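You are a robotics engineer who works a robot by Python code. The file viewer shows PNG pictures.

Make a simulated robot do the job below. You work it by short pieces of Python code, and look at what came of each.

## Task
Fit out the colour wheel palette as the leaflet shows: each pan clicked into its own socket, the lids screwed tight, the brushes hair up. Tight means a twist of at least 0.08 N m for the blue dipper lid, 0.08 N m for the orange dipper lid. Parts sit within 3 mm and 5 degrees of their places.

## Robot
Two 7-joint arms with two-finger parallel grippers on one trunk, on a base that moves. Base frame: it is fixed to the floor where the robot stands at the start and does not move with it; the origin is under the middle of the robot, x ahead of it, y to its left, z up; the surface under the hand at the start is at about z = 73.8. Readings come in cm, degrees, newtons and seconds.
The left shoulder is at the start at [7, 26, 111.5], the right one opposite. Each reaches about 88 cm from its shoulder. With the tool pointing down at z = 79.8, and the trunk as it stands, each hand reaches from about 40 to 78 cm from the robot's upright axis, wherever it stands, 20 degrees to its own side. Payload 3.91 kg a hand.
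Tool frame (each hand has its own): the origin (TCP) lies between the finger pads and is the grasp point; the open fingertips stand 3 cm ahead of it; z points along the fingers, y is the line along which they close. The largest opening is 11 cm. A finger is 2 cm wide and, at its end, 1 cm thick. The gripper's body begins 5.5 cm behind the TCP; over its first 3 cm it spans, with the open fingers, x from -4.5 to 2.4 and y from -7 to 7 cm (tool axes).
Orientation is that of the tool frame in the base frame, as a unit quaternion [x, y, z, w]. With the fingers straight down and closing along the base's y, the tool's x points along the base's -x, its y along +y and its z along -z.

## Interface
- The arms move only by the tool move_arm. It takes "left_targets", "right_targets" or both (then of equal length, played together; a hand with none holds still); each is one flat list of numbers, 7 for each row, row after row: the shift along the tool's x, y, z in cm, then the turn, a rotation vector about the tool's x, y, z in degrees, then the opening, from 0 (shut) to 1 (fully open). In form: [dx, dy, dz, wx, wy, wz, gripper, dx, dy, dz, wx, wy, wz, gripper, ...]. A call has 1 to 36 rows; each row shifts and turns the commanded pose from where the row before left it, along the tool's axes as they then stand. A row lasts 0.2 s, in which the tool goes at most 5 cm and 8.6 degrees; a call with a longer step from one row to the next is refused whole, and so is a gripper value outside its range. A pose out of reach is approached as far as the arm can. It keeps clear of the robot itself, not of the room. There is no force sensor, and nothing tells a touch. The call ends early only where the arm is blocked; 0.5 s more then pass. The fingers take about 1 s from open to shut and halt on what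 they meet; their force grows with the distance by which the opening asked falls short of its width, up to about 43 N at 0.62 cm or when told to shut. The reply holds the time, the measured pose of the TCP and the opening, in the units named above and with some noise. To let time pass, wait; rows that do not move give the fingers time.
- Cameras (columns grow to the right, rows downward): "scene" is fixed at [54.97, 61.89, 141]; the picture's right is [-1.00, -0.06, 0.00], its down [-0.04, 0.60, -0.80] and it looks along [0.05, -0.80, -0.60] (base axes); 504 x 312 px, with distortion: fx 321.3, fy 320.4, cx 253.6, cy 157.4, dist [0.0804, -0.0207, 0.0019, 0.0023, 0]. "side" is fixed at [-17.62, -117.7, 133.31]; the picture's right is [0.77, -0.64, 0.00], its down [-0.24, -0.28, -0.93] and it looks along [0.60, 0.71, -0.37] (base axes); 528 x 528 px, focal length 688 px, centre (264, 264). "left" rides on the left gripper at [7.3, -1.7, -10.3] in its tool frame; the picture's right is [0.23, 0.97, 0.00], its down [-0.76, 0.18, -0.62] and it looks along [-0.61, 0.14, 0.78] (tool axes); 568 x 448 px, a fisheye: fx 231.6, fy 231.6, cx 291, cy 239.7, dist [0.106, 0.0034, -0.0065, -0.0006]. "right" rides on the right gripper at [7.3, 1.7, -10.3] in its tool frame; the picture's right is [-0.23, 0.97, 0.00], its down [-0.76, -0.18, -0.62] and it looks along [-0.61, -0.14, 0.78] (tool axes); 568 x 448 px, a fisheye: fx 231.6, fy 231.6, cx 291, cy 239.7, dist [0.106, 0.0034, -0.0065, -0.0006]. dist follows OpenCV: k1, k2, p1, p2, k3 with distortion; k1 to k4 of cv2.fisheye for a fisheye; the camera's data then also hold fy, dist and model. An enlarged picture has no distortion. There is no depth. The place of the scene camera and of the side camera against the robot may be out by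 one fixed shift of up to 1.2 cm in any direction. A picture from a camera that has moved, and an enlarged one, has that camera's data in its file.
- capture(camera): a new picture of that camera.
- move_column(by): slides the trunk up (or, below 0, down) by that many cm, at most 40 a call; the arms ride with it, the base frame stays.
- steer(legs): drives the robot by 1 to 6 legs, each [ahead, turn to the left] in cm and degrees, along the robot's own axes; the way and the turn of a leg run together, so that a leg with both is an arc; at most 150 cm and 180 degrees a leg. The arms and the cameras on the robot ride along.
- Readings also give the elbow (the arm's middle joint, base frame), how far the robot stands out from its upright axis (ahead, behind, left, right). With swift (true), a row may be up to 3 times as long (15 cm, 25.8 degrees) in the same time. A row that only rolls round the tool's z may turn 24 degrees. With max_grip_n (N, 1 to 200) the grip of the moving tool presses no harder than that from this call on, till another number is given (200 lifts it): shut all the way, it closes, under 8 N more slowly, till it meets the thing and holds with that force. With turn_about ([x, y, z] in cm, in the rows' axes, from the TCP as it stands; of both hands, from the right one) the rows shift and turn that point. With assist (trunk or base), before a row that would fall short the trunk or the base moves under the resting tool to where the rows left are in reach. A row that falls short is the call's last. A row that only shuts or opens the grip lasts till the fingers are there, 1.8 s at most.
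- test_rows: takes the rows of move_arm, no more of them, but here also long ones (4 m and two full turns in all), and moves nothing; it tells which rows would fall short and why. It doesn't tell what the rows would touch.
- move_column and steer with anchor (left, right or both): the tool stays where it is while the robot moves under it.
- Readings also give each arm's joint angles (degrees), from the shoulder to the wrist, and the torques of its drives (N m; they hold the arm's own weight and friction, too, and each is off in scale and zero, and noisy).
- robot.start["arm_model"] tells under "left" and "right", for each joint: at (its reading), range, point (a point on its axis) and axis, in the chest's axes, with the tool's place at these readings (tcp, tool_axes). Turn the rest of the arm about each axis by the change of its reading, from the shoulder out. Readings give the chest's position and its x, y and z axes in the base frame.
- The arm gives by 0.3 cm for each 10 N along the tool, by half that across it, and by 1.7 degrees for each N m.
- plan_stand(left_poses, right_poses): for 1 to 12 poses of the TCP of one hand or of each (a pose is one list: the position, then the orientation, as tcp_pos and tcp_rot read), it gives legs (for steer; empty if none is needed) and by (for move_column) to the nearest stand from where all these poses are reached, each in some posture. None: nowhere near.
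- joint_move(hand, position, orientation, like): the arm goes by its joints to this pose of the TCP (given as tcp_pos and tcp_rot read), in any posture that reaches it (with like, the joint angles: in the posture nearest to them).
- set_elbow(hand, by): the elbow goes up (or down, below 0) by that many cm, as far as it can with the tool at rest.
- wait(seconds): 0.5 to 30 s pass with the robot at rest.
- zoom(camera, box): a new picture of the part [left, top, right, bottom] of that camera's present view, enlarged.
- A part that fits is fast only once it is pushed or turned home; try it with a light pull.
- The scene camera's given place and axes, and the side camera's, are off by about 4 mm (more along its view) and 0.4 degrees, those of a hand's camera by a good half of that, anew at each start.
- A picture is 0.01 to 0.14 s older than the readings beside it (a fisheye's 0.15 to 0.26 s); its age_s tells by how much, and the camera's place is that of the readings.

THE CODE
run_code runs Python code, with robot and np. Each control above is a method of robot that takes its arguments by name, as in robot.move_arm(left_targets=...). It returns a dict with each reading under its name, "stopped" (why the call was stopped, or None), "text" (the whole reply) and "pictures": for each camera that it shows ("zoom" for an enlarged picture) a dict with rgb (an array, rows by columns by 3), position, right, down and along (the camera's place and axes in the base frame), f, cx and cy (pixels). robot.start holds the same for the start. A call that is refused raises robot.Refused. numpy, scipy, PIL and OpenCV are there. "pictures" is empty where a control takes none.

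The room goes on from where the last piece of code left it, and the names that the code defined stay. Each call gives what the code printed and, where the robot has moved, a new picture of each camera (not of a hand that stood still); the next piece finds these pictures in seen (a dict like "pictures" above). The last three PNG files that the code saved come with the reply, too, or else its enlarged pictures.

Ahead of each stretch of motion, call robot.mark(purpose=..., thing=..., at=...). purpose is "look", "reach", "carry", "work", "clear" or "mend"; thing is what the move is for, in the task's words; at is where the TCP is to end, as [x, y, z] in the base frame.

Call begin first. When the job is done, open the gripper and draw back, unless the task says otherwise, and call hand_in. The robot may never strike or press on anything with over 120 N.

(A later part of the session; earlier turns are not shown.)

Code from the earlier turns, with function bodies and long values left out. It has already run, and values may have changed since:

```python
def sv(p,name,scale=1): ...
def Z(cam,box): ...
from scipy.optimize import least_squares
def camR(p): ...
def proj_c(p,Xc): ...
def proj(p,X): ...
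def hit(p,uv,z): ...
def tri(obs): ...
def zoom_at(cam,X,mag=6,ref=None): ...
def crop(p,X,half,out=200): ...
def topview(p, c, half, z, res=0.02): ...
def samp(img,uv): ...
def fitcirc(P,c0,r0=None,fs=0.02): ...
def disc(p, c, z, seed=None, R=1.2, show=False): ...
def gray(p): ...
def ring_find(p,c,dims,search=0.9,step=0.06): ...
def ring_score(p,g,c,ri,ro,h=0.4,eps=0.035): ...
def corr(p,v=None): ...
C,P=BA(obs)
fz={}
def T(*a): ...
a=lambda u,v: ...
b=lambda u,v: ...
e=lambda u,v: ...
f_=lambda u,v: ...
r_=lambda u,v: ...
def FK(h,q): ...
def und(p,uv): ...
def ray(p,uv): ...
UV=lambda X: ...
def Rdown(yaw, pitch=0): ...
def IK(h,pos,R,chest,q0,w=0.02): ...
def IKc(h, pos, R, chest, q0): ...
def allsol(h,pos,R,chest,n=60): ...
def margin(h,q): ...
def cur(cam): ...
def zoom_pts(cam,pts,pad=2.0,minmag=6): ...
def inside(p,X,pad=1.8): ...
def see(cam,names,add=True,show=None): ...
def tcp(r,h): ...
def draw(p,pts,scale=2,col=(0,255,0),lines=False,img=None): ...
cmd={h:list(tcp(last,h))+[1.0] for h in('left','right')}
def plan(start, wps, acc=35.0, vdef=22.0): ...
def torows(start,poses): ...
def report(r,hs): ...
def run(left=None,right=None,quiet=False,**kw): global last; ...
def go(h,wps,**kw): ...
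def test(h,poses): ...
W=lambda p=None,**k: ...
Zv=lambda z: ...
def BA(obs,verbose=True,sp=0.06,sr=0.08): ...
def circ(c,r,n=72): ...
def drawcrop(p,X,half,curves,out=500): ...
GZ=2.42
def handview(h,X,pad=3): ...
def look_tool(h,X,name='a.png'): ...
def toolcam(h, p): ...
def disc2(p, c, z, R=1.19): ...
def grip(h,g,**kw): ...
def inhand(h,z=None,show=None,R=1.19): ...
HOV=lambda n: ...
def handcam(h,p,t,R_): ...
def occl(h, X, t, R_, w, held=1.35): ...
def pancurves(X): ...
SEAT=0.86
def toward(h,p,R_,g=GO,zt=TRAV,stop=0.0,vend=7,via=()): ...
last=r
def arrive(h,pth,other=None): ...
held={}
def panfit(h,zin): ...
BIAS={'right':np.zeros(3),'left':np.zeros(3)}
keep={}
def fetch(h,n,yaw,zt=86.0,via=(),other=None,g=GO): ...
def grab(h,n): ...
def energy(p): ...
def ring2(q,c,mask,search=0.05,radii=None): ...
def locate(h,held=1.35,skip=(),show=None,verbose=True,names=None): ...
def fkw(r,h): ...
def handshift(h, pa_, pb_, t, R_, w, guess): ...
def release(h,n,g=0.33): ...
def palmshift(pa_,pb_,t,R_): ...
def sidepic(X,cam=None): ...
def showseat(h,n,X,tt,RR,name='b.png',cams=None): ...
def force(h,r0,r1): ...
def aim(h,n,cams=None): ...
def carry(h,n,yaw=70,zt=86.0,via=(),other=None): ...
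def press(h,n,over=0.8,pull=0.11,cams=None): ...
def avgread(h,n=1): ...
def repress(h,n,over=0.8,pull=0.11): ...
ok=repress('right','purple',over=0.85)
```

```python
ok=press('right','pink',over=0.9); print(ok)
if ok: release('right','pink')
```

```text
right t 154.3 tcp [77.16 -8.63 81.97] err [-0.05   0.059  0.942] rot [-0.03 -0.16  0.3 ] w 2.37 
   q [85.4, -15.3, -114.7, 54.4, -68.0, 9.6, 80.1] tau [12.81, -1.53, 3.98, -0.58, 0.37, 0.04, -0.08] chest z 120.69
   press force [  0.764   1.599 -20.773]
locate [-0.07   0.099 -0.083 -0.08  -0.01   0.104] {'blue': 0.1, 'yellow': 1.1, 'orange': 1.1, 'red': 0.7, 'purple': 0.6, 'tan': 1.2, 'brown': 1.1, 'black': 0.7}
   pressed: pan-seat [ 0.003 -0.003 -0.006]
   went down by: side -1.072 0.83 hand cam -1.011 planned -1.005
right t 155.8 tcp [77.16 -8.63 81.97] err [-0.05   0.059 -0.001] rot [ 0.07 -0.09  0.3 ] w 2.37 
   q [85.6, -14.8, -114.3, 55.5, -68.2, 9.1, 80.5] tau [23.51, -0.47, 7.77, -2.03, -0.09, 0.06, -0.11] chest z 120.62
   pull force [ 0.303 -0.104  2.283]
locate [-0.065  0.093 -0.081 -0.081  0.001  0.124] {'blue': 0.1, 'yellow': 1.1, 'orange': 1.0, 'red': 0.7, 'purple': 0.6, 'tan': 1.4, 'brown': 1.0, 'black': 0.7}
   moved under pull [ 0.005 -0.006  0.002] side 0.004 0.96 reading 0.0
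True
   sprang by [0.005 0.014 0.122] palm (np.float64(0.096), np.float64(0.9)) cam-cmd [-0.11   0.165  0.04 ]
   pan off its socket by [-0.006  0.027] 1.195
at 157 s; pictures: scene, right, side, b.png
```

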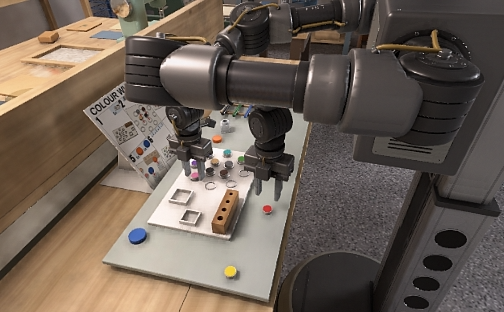

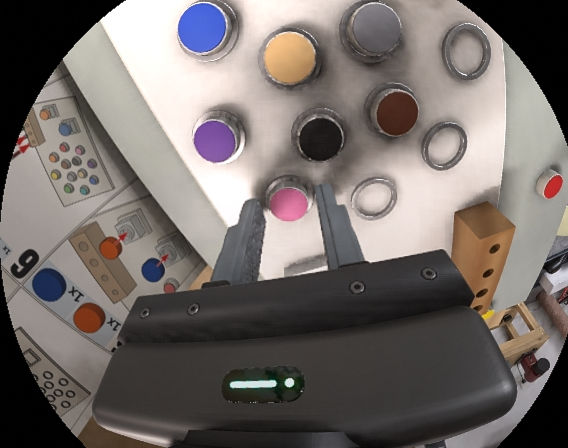

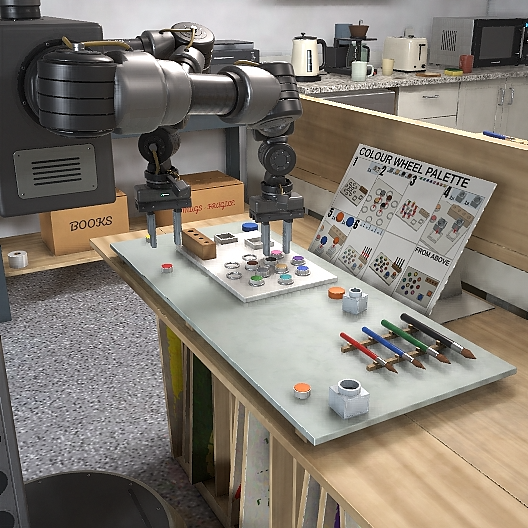

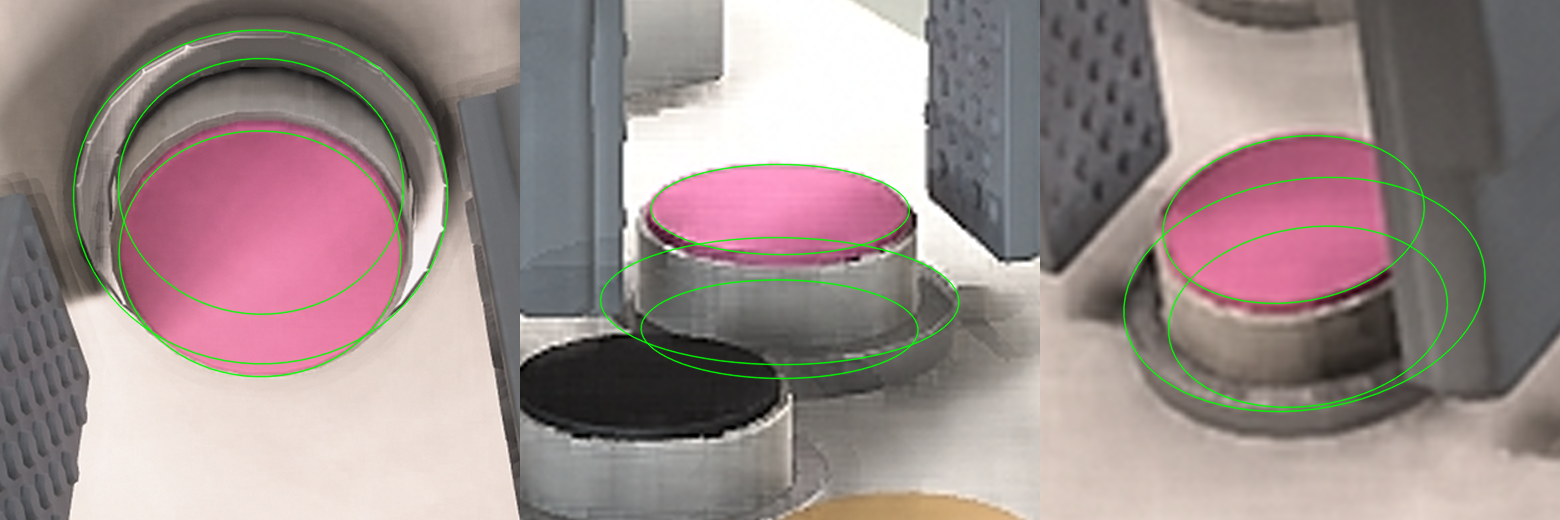

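```python
pr=toward('right',P['orange']+Zv(7.0),Rdown(70),zt=86.5,vend=12)
robot.mark(purpose='reach',thing='red pan',at=(P['red']+Zv(GZ)).tolist())
pl=[cmd['left']]*8+plan(cmd['left'],[W(P['red']+Zv(GZ+1.7),v=8)])
tx=test('right',pr); print(tx); assert tx.startswith('every')
arrive('left',pl,pr)
grab('left','red')
carry('left','red',yaw=70,zt=88.0)
```

```text
every row is in reach
left t 160.4 tcp [55.38  2.5  82.19] err [-0.071 -0.004 -0.263] rot [ 0.07 -0.09 -0.2 ] w 4.0 
   q [87.1, 8.0, -119.2, 132.6, -69.4, -21.8, -66.7] tau [26.1, 0.37, 7.12, 1.7, 0.0, -0.1, -0.08] chest z 120.59
right t 160.4 tcp [ 44.06 -52.39  85.11] err [-0.061  0.015 -0.223] rot [ 0.2  -0.28  0.3 ] w 4.07 
   q [93.7, 76.7, -117.7, 130.9, -70.5, -14.8, 59.0] tau [9.53, -1.47, 7.68, 0.93, -0.07, 0.0, -0.05] chest z 120.59
pan in tool [-0.092 -0.059 -3.857] 1.227 0.85 [160.  46.  45.]
left t 162.3 tcp [55.54  2.3  80.99] err [ 0.066 -0.097 -0.025] rot [ 0.13 -0.19 -0.2 ] w 2.41 
   q [85.3, 8.1, -119.9, 130.5, -69.0, -23.0, -68.7] tau [25.79, 0.62, 7.27, 1.68, 0.01, -0.1, -0.13] chest z 120.57
zin 2.538701084718567
x in hand 0.025 [ 0.035  0.015 -0.03 ]
left t 165.4 tcp [71.85 -5.57 83.12] err [-0.17  -0.108 -0.148] rot [ 0.13 -0.19 -0.2 ] w 2.4 
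   q [91.4, 7.1, -116.2, 94.8, -64.0, -0.9, -100.8] tau [32.7, 1.15, 9.17, -0.33, 0.03, -0.11, -0.05] chest z 120.53
locate [ 0.148  0.073 -0.06  -0.031 -0.005  0.114] {'yellow': 0.6, 'orange': 0.9, 'pink': 0.9, 'purple': 0.3, 'tan': 0.5, 'brown': 0.5, 'black': 0.7}
x in hand 0.01 [ 0.03  0.01 -0.02] to go [ 0.035  0.065 -1.032] cam-cmd [-0.022 -0.035 -0.208]
at 165 s; pictures: scene, right, left, side, b.png
```

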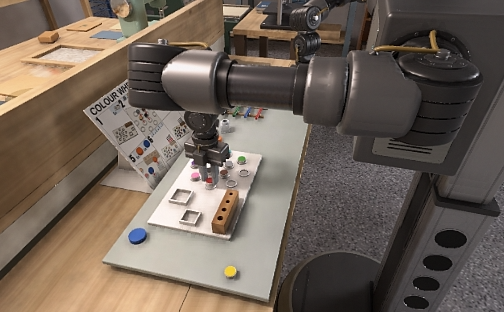

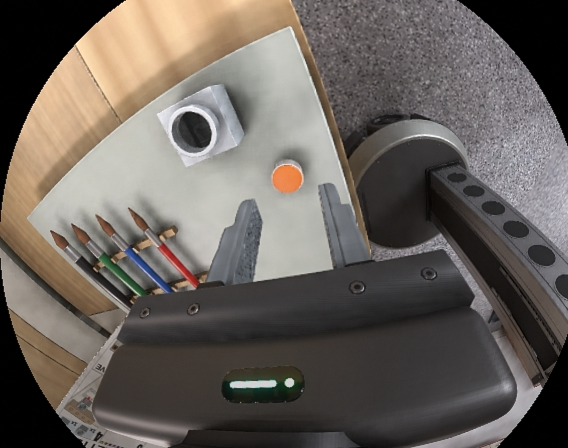

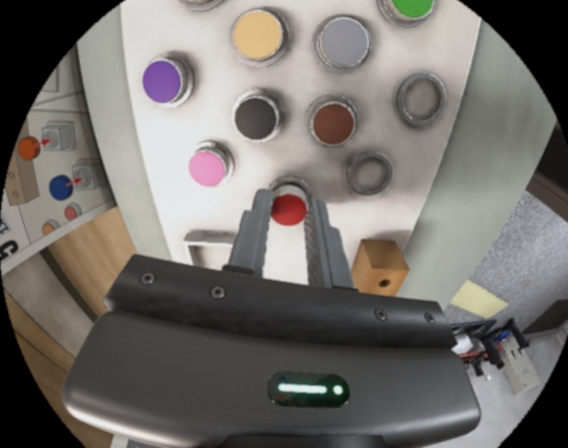

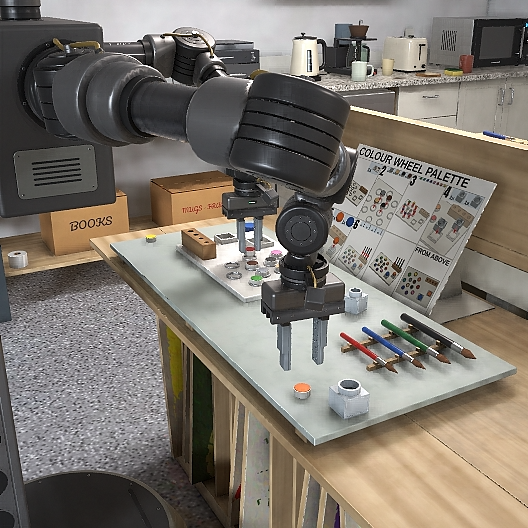

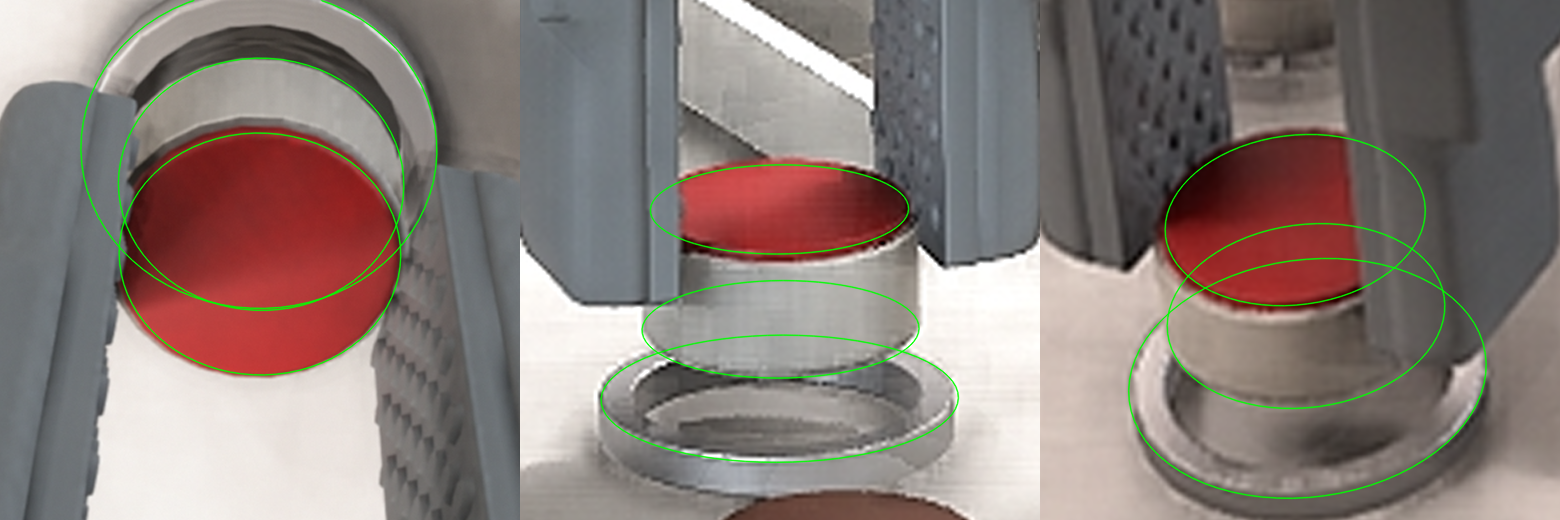

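```python
tR,RRr=tcp(last,'right')
keep['w3','dipL']=handcam('right',zoom_pts('right',np.array([46.6,-59.6,79.5]),pad=4),tR,RRr)
keep['w3','orange']=handcam('right',zoom_pts('right',P['orange'],pad=2),tR,RRr)
held['left']['d']+=np.array([-0.015,0.015,-0.02])
ok=press('left','red',over=0.75); print(ok)
if ok: release('left','red')
```

```text
left t 166.9 tcp [72.07 -5.52 82.14] err [ 0.029 -0.139  0.674] rot [ 0.07 -0.09 -0.2 ] w 2.4 
   q [90.1, 6.9, -116.8, 93.4, -63.3, -1.4, -101.9] tau [22.01, 0.71, 3.59, -0.36, 0.14, -0.37, -0.19] chest z 120.57
   press force [  0.484  -1.178 -25.951]
locate [-0.075  0.089 -0.102 -0.092 -0.015  0.124] {'green': 1.7, 'yellow': 0.3, 'orange': 1.5, 'pink': 0.7, 'purple': 0.6, 'tan': 0.7, 'brown': 0.6, 'black': 0.6}
   pressed: pan-seat [-0.042 -0.006  0.01 ]
   went down by: side -1.086 0.89 hand cam -1.022 planned -1.052
left t 168.2 tcp [72.1  -5.52 82.14] err [ 0.059 -0.139 -0.152] rot [-0.09 -0.07 -0.2 ] w 2.39 
   q [90.3, 7.1, -116.7, 93.9, -63.4, -1.6, -101.6] tau [31.74, 2.17, 7.51, -0.41, -0.87, -0.15, -0.18] chest z 120.65
   pull force [ 0.448  2.639 -2.236]
locate [-0.058  0.078 -0.118 -0.076 -0.019  0.119] {'green': 1.5, 'yellow': 0.4, 'orange': 1.2, 'pink': 1.1, 'purple': 0.4, 'tan': 0.7, 'brown': 0.6, 'black': 0.7}
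   moved under pull [ 0.047 -0.011 -0.016] side 0.015 0.97 reading 0.0
True
   sprang by [ 0.008  0.138 -0.002] palm (np.float64(0.014), np.float64(0.97)) cam-cmd [ 0.01   0.077 -0.273]
   pan off its socket by [-0.007 -0.01 ] 1.221
at 169 s; pictures: scene, left, side, b.png
```

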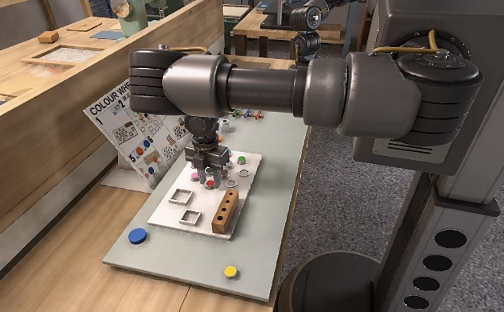

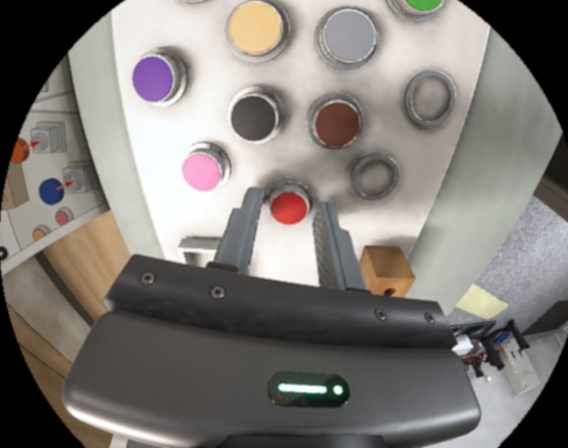

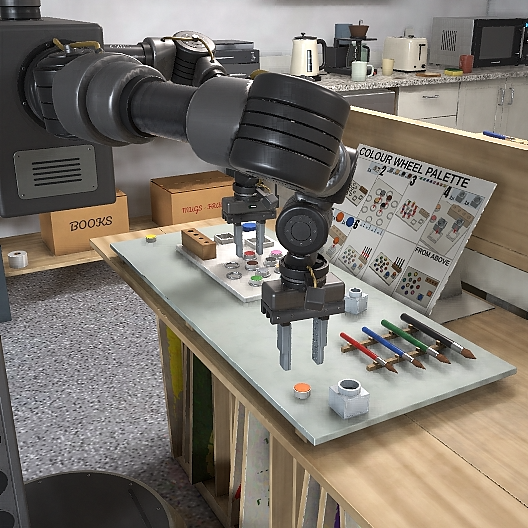

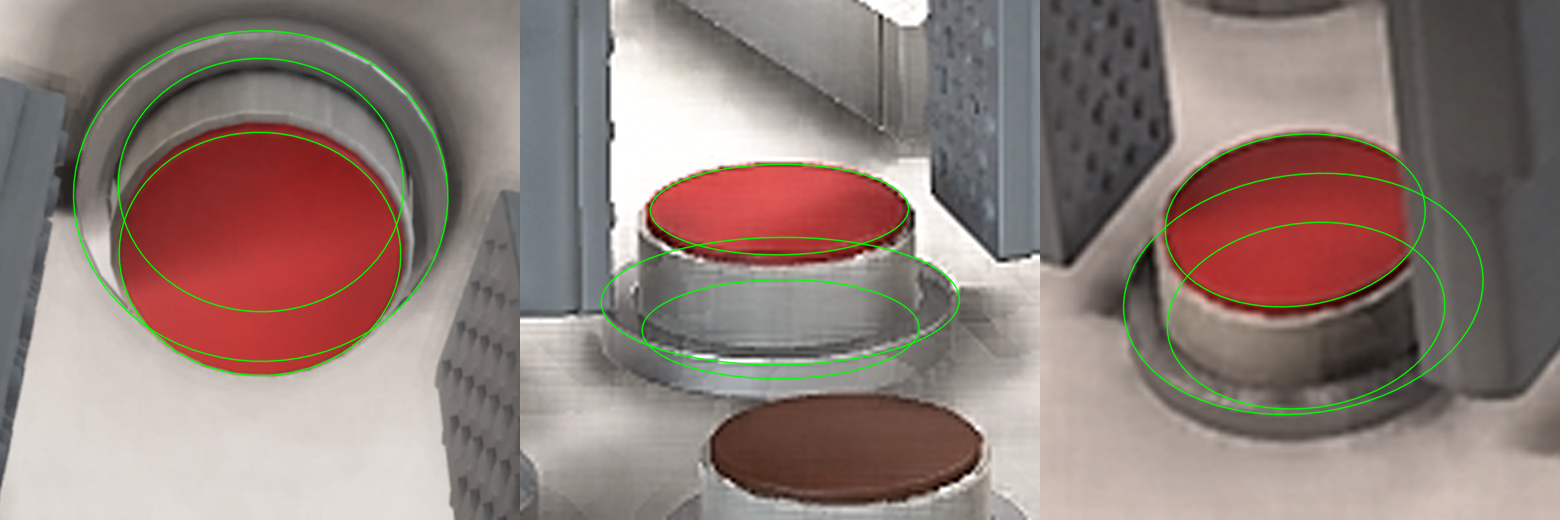

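```python
pl=toward('left',P['yellow']+Zv(8),Rdown(70),zt=88.5,vend=12)
robot.mark(purpose='reach',thing='orange pan',at=(P['orange']+Zv(GZ)).tolist())
pr=[cmd['right']]*6+plan(cmd['right'],[W(P['orange']+Zv(GZ+1.6),v=7)])
tx=test('left',pl); print(tx); assert tx.startswith('every')
arrive('right',pr,pl)
grab('right','orange')
carry('right','orange',yaw=70,zt=86.0)
```

```text
every row is in reach
left t 171.9 tcp [62.95 21.51 86.2 ] err [-0.097 -0.036 -0.133] rot [-0.09 -0.07 -0.2 ] w 3.97 
   q [96.6, 50.2, -122.6, 137.2, -67.4, -16.9, -105.6] tau [21.29, -0.64, 7.26, 0.77, 0.0, -0.22, -0.03] chest z 120.71
right t 171.9 tcp [ 44.17 -52.3   82.38] err [0.049 0.105 0.027] rot [ 0.2  -0.28  0.21] w 4.07 
   q [91.2, 74.5, -122.3, 127.5, -64.0, -18.0, 56.2] tau [9.85, 0.32, 7.43, 1.51, -0.16, 0.15, -0.08] chest z 120.71
pan in tool [-0.23  -0.024 -4.047] 1.21 1.0 [224. 114.  60.]
right t 173.6 tcp [ 44.11 -52.57  80.73] err [0.045 0.06  0.005] rot [ 0.29 -0.22  0.3 ] w 2.4 
   q [88.4, 74.1, -122.8, 125.4, -60.9, -19.3, 53.8] tau [10.2, -0.18, 7.52, 1.21, -0.13, 0.17, -0.11] chest z 120.71
zin 2.4087010847185715
x in hand 0.075 [0.095 0.06  0.02 ]
right t 178.0 tcp [66.15 -6.63 83.05] err [-0.079  0.194  0.112] rot [0.   0.   0.21] w 2.37 
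   q [88.2, -10.0, -112.7, 88.4, -67.6, -1.2, 106.1] tau [20.67, -1.3, 8.79, -0.39, -0.17, 0.21, -0.02] chest z 121.16
locate [-0.019 -0.036 -0.16  -0.035 -0.017  0.15 ] {'blue': 0.5, 'teal': 0.1, 'green': 0.5, 'yellow': 0.6, 'pink': 0.3, 'purple': 0.5, 'tan': 0.4, 'brown': 1.3, 'black': 0.6}
x in hand 0.085 [0.095 0.065 0.03 ] to go [ 0.043 -0.041 -0.992] cam-cmd [-0.098  0.158 -0.048]
at 178 s; pictures: scene, right, left, side, b.png
```

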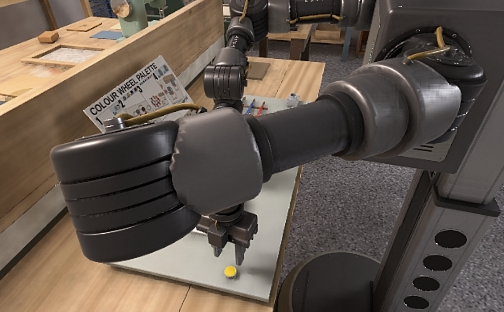

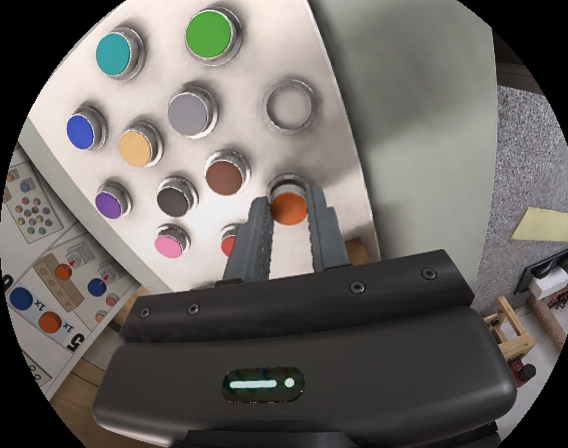

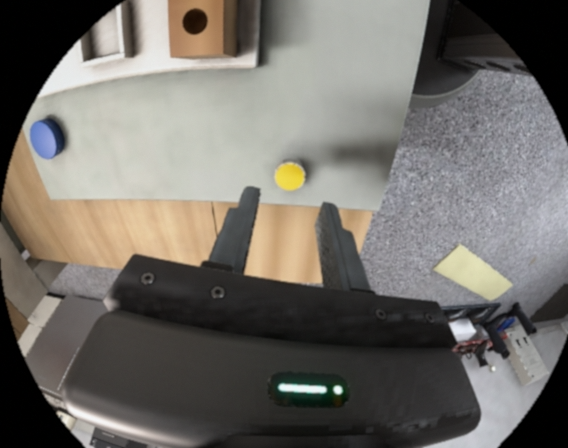

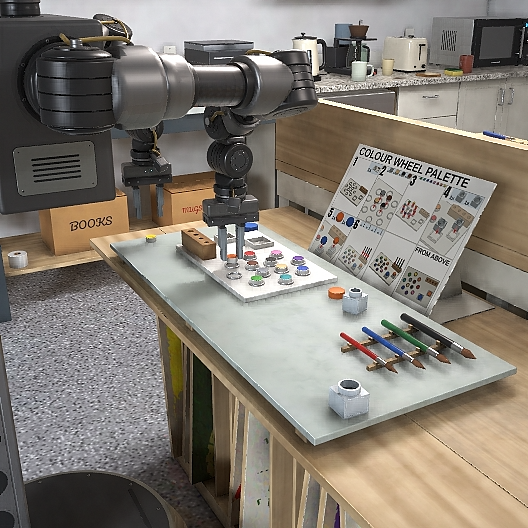

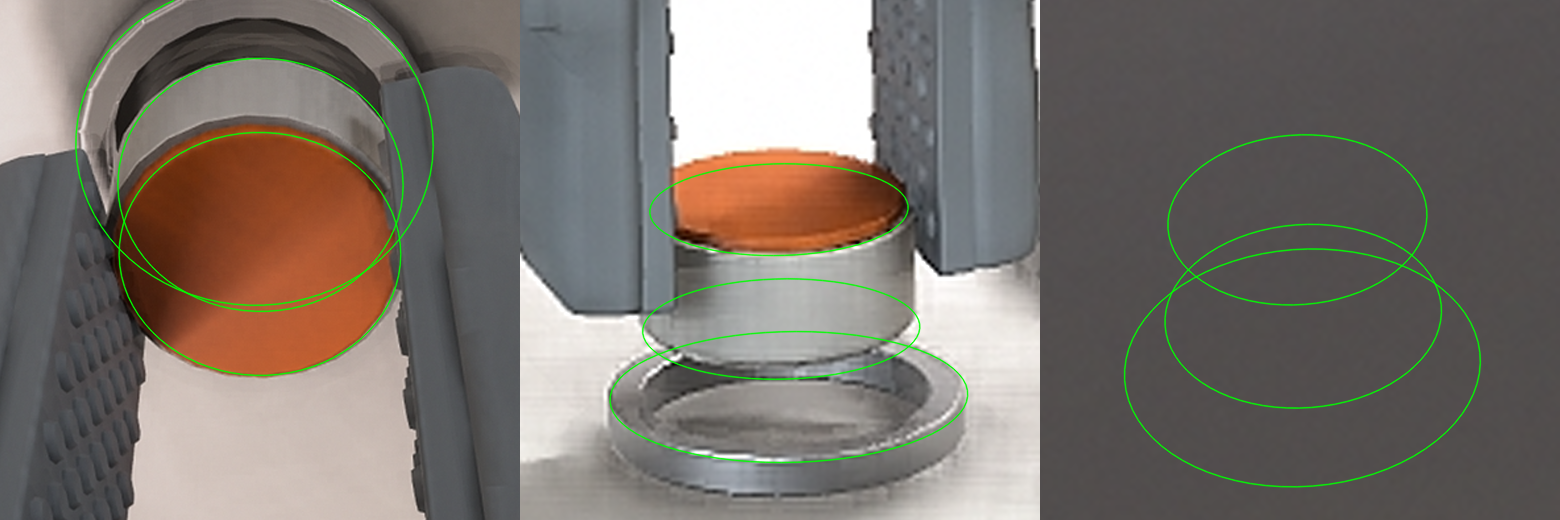

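```python
run(right=[cmd['right']]*2)
aim('right','orange')
```

```text
right t 178.4 tcp [66.15 -6.64 83.05] err [-0.079  0.184  0.112] rot [0.   0.   0.21] w 2.37 
   q [88.2, -10.0, -112.7, 88.4, -67.6, -1.2, 106.1] tau [19.9, -0.3, 8.91, -0.57, -0.14, 0.22, -0.01] chest z 121.16
locate [-0.047  0.031 -0.073 -0.041 -0.038  0.139] {'blue': 0.6, 'teal': 0.2, 'green': 0.4, 'yellow': 0.5, 'pink': 0.2, 'purple': 0.6, 'tan': 0.4, 'brown': 1.2, 'black': 0.7}
x in hand 0.085 [0.095 0.055 0.03 ] to go [ 0.07  -0.097 -1.079] cam-cmd [-0.126  0.215  0.039]
at 178 s; pictures: scene, side, b.png
```

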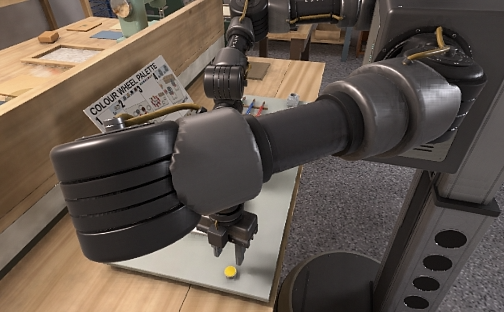

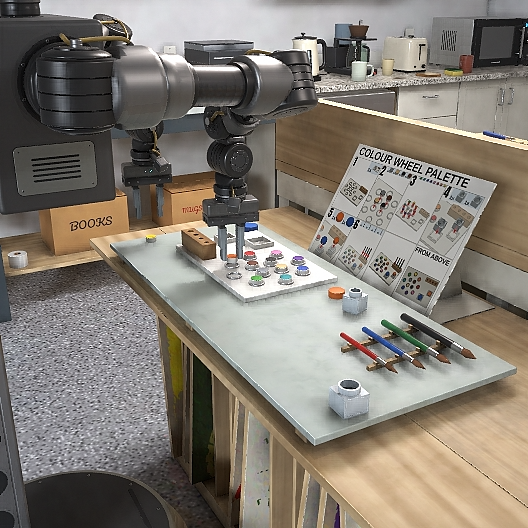

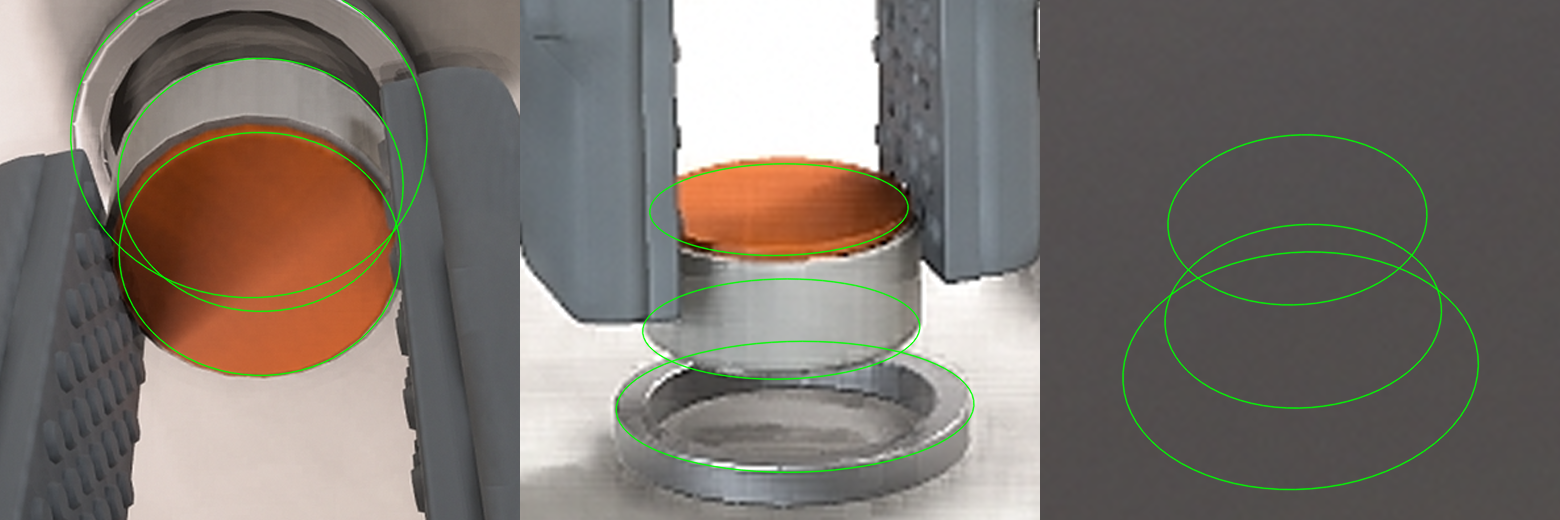

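```python
held['right']['d']+=np.array([-0.01,0.01,-0.02])
ok=press('right','orange',over=0.85); print(ok)
if ok: release('right','orange')
```

```text
right t 180.0 tcp [66.16 -6.69 81.86] err [-0.128  0.221  0.871] rot [ 0.07 -0.09  0.21] w 2.4 
   q [86.8, -10.0, -113.5, 86.7, -66.8, -1.8, 104.6] tau [14.35, 0.64, 4.49, -1.42, 0.22, -0.47, -0.11] chest z 121.13
   press force [  2.933   0.167 -18.692]
locate [ 0.011 -0.02   0.007 -0.045 -0.03   0.151] {'blue': 0.4, 'teal': 0.1, 'green': 0.6, 'yellow': 0.5, 'pink': 0.3, 'purple': 0.5, 'tan': 0.4, 'brown': 1.0, 'black': 0.5}
   pressed: pan-seat [ 0.002 -0.001 -0.031]
   went down by: side -1.149 0.82 hand cam -1.109 planned -1.099
right t 181.5 tcp [66.18 -6.69 81.86] err [-0.108  0.221 -0.039] rot [0.   0.   0.21] w 2.41 
   q [86.8, -10.0, -113.4, 87.1, -67.1, -2.0, 105.0] tau [19.74, -0.42, 8.74, -0.78, 0.0, 0.05, -0.16] chest z 121.03
   pull force [ 0.686  0.388 -1.269]
locate [ 0.002 -0.016  0.006 -0.055 -0.05   0.133] {'blue': 0.5, 'teal': 0.1, 'green': 0.5, 'yellow': 0.5, 'pink': 0.2, 'purple': 0.7, 'tan': 0.4, 'brown': 1.2, 'black': 0.4}
   moved under pull [ 0.011  0.004 -0.001] side 0.009 0.97 reading 0.0
True
   sprang by [0.022 0.027 0.085] palm (np.float64(0.107), np.float64(0.93)) cam-cmd [-0.085  0.233  0.052]
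   pan off its socket by [-0.005  0.   ] 1.204
at 182 s; pictures: scene, right, side, b.png
```

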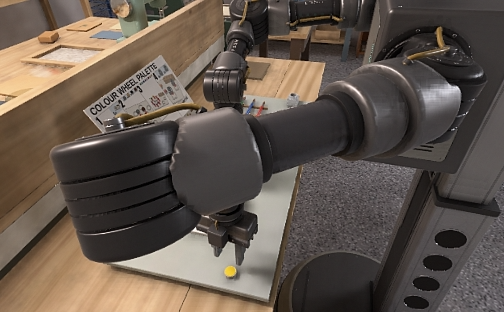

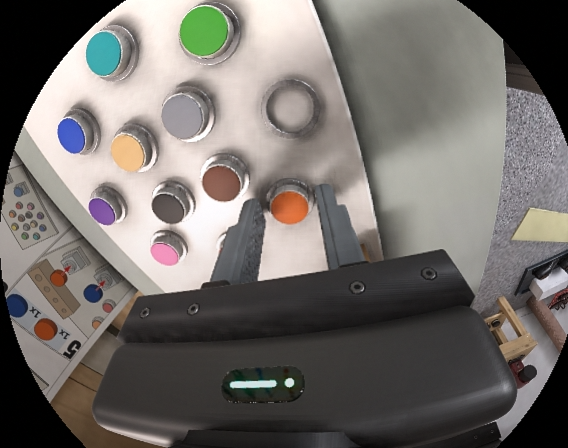

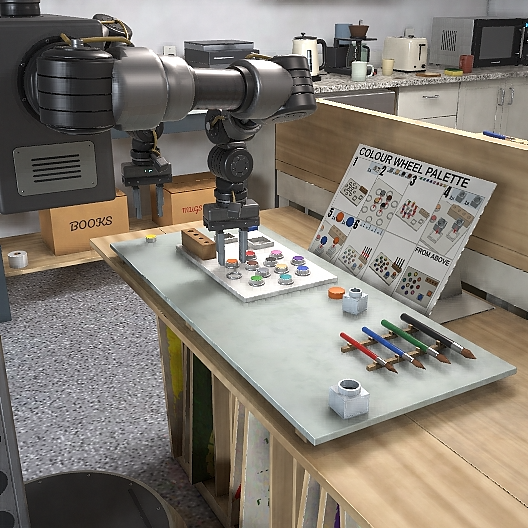

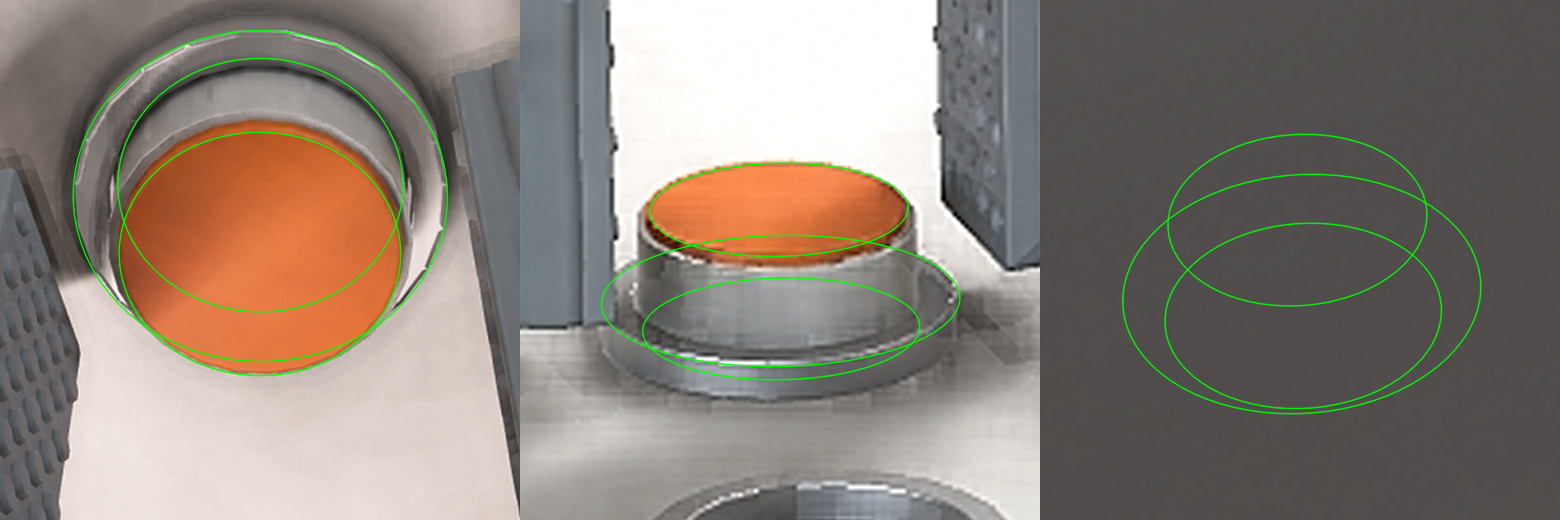

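```python
sL=corr(zoom_pts('side',np.array([46.6,-59.6,79.0]))); sS=corr(zoom_pts('side',np.array([72.1,-37.2,79.0])))
sv(np.hstack([keep['w3','dipL']['rgb'],keep['w1','dipS']['rgb']]),'a.png',1.5)
sv(np.hstack([sL['rgb'],sS['rgb']]),'b.png',1.5)
sv(np.hstack([keep['w2','frS']['rgb'],keep['w2','lidB']['rgb']]),'c.png',1.5)
```

```text
at 182 s; pictures: a.png, b.png, c.png
```

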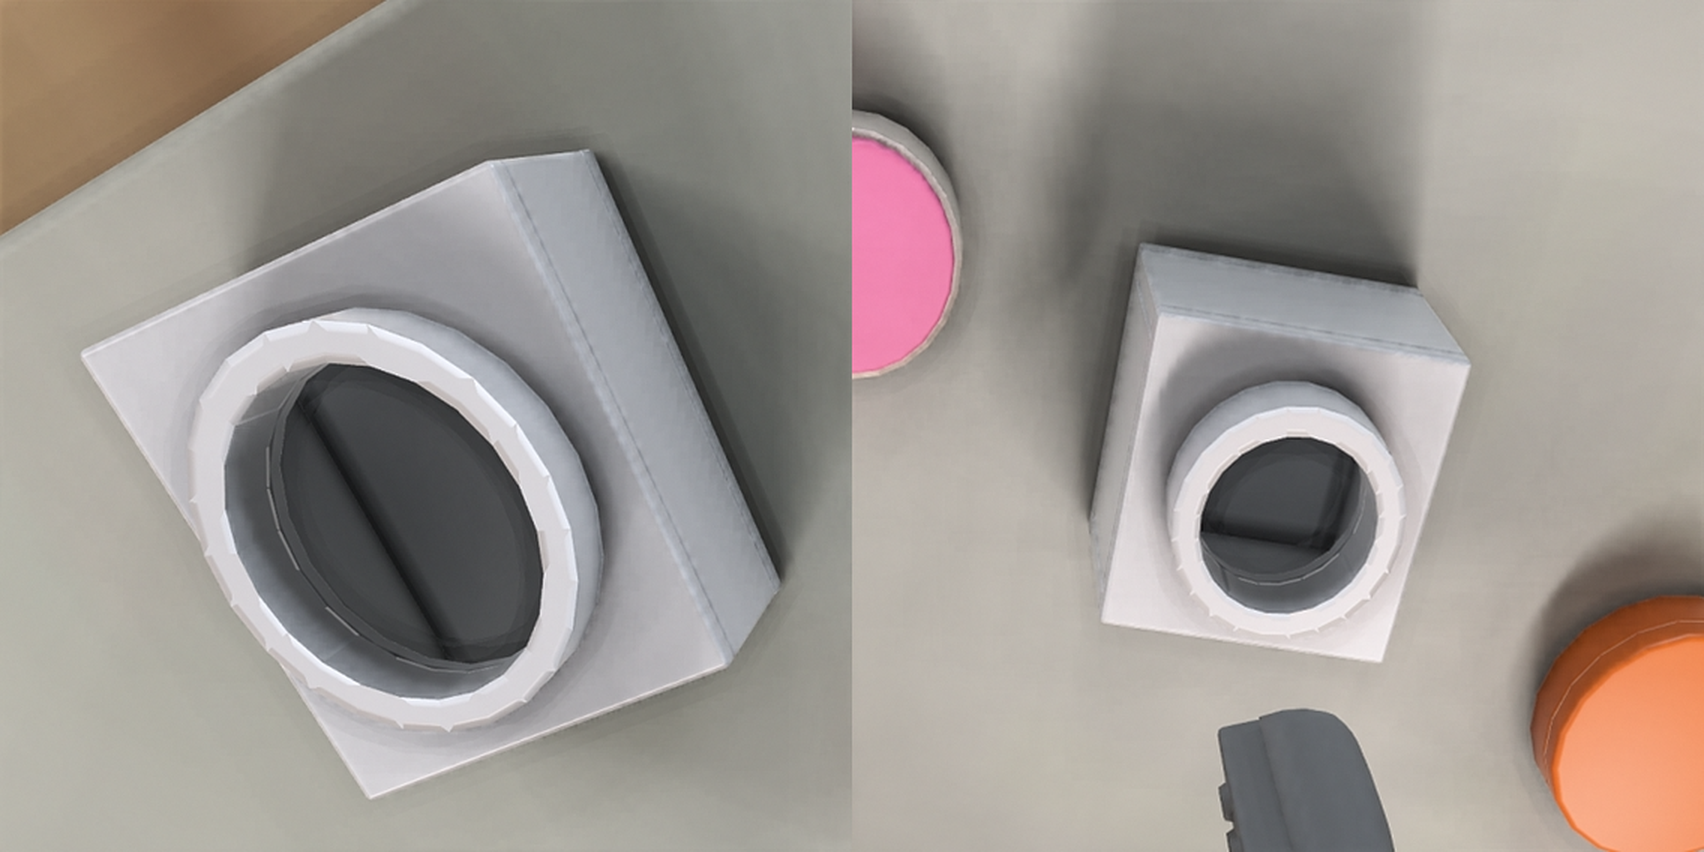

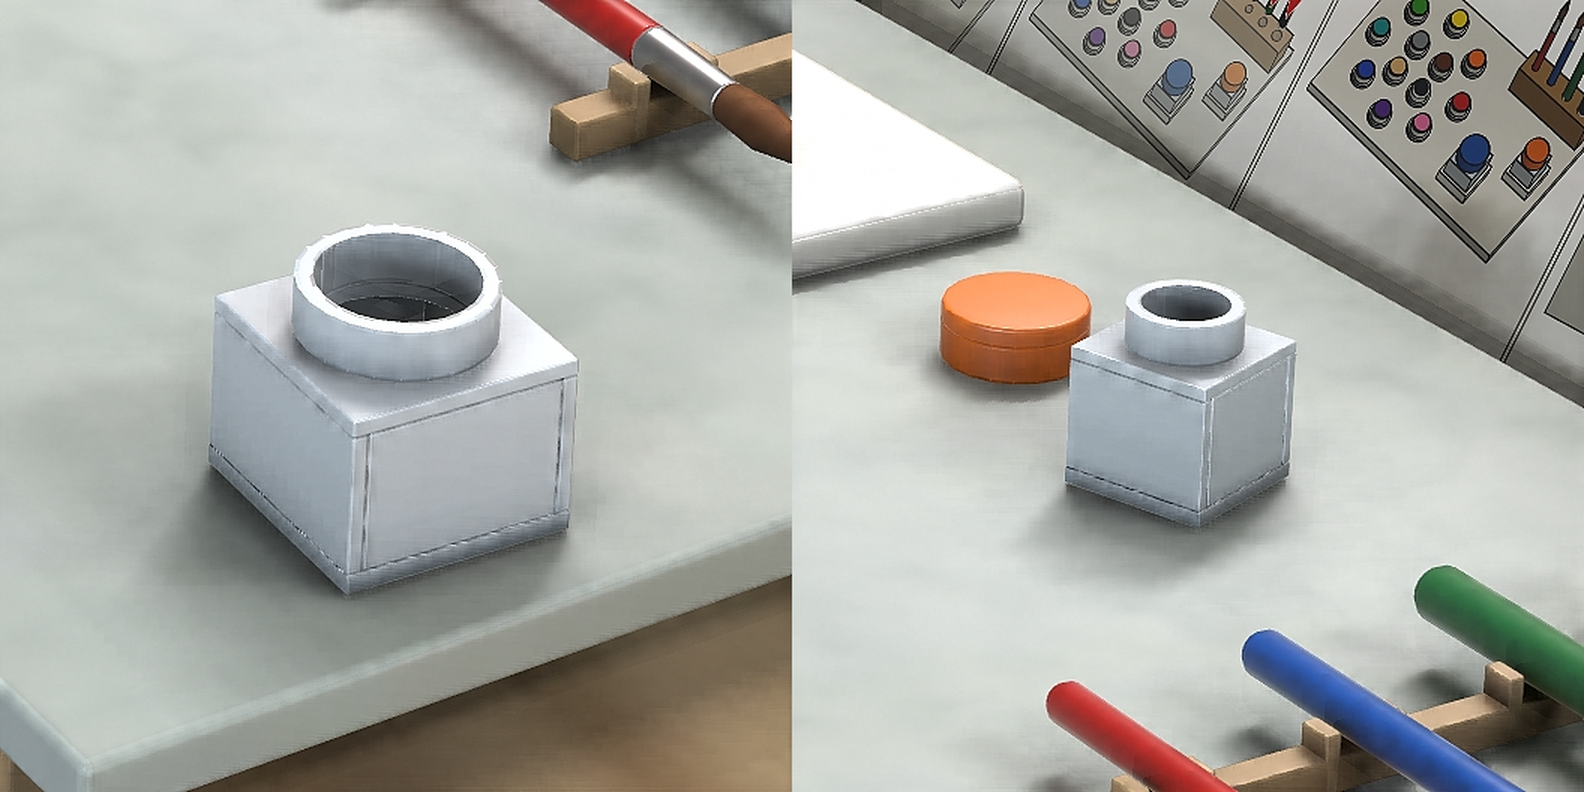

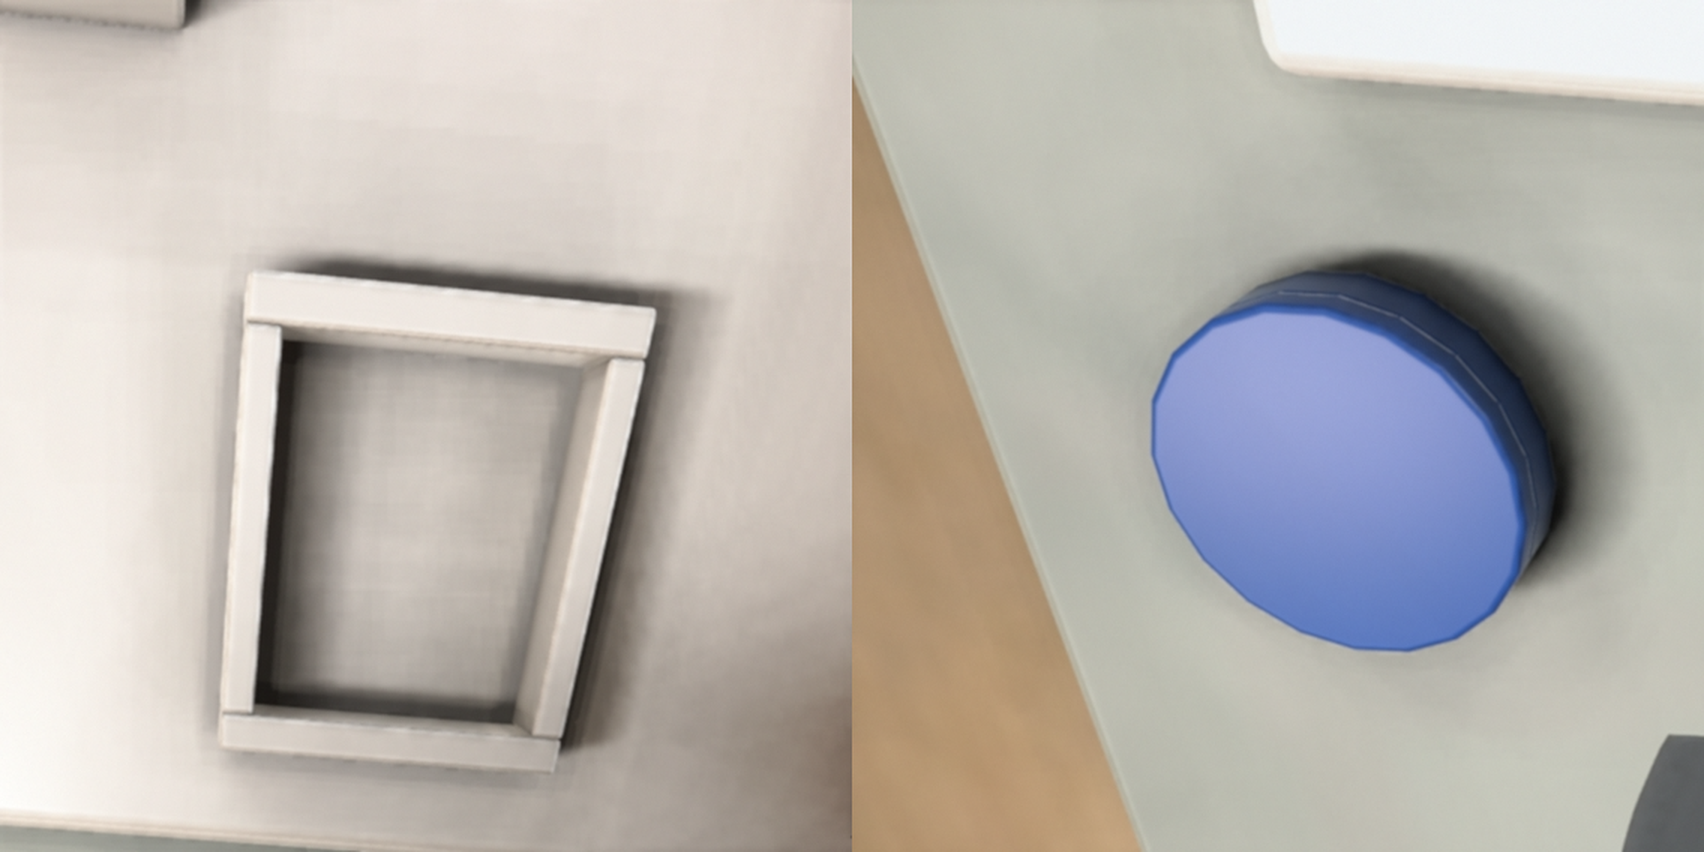

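```python
ZM=P['tan'][2]-1.18; ZP=P['Sred'][2]-0.34; print('mat',ZM,'palette',ZP)
def sq(c,yaw,a,z,b=None):
    b=a if b is None else b; y=np.radians(yaw); Rz=np.array([[np.cos(y),-np.sin(y)],[np.sin(y),np.cos(y)]])
    return np.c_[np.array(c[:2])+np.array([[-a,-b],[a,-b],[a,b],[-a,b]])/2@Rz.T,np.full(4,z)]
def boxfit(views,v0):
    # views: (picture, [(uv, level)], free shift?)
    def f(v):
        o=[]
        for p,pts,free in views:
            for uv,lv in pts:
                Cn=sq(v[:2],v[2],v[3],v[4] if lv else v[5])-(v[6:9] if free else 0)
                d=ray(p,uv)[0]; e=np.cross(Cn-p['position'],d); o+=list(e[np.linalg.norm(e,axis=1).argmin()])
        return np.r_[np.array(o)/0.02,v[6:9]/0.1]
    s=least_squares(f,np.r_[v0,0,0,0]); return s.x,np.abs(s.fun).max()
k=lambda u,v,o=0:((u-o)/1.5,v/1.5)
dL=boxfit([(keep['w3','dipL'],[(k(79,353),1),(k(494,159),1),(k(729,668),1),(k(370,800),1),(k(592,149),0),(k(782,583),0)],1),
           (sL,[(k(215,296),1),(k(355,425),1),(k(579,359),1),(k(208,462),0),(k(347,596),0),(k(569,528),0)],0)],[46.6,-59.6,-13,4.1,80.2,77.15]); print('dipL',dL)
dS=boxfit([(keep['w1','dipS'],[(k(1160,316,852),1),(k(1470,360,852),1),(k(1382,662,852),1),(k(1102,622,852),1),(k(1139,243,852),0),(k(1421,286,852),0)],1),
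           (sS,[(k(1071,346,792),1),(k(1206,393,792),1),(k(1297,340,792),1),(k(1064,481,792),0),(k(1199,528,792),0),(k(1290,474,792),0)],0)],[72.1,-37.2,8,3.3,80.2,77.15]); print('dipS',dS)
A_,C_,E_=corr(fz['scene','fr']),corr(fz['side','fr']),corr(fz['right','fr'])
k2=lambda u,v:(u/2,v/2)
fS=boxfit([(keep['w2','frS'],[(k(247,269),1),(k(656,308),1),(k(555,772),1),(k(219,746),1)],1),
           (A_,[(k2(747,372),1),(k2(561,337),1),(k2(678,516),1),(k2(483,482),1),(k2(490,517),0),(k2(680,553),0)],0),
           (C_,[(k(176,431),1),(k(323,404),1),(k(106,383),1),(k(323,444),0),(k(178,472),0)],0)],[75,7.2,-10.8,4.2,79.4,78.3]); print('frS',fS)
print('inner',hit(keep['w2','frS'],[k(282,325),k(612,359),k(533,736),k(253,712)],fS[0][4]-fS[0][8]))
fL=boxfit([(A_,[(k2(652,119),1),(k2(449,84),1),(k2(571,263),1),(k2(356,232),1),(k2(363,267),0),(k2(574,306),0)],0),
           (C_,[(k(476,474),1),(k(649,441),1),(k(384,420),1),(k(648,485),0),(k(385,461),0)],0)],[79,-0.2,-10.8,5,79.4,78.3]); print('frL',fL)
print('inner',hit(A_,[k2(459,95),k2(632,126),k2(557,256),k2(380,222)],fL[0][4]))
# necks and lids
def cyl(c,r,z0,z1): return [circ([c[0],c[1],z0],r),circ([c[0],c[1],z1],r)]
ims=[drawcrop(sL,np.r_[dL[0][:2],80.0],3.2,cyl(dL[0],1.65,dL[0][4],dL[0][4]+1.0)+[sq(dL[0],dL[0][2],dL[0][3],dL[0][4])],750),
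     drawcrop(sS,np.r_[dS[0][:2],80.0],3.2,cyl(dS[0],1.25,dS[0][4],dS[0][4]+1.0)+[sq(dS[0],dS[0][2],dS[0][3],dS[0][4])],750)]
sv(np.hstack(ims),'a.png')
```

```text
mat 77.15259783056285 palette 78.28934860224825
dipL (array([ 46.57 , -59.569, -14.038,   4.163,  80.252,  77.135,  -0.067,   0.085,   0.032]), np.float64(1.3751863010462273))
dipS (array([ 72.01 , -37.114,   8.675,   3.391,  80.194,  77.1  ,  -0.049,   0.093,   0.091]), np.float64(1.5024658612185604))
frS (array([ 74.954,   7.261, -10.261,   4.269,  79.447,  78.323,   0.06 ,   0.15 ,  -0.147]), np.float64(3.1579035918613663))
inner [[76.29   5.073 79.594]
 [72.816  5.758 79.594]
 [73.467  9.171 79.594]
 [76.936  8.488 79.594]]
frL (array([79.144, -0.148, -9.807,  5.036, 79.484, 78.306,  0.   ,  0.   ,  0.   ]), np.float64(5.956802025214714))
inner [[80.913 -2.673 79.484]
 [76.643 -1.871 79.484]
 [77.407  2.394 79.484]
 [81.638  1.572 79.484]]
at 182 s; pictures: a.png
```

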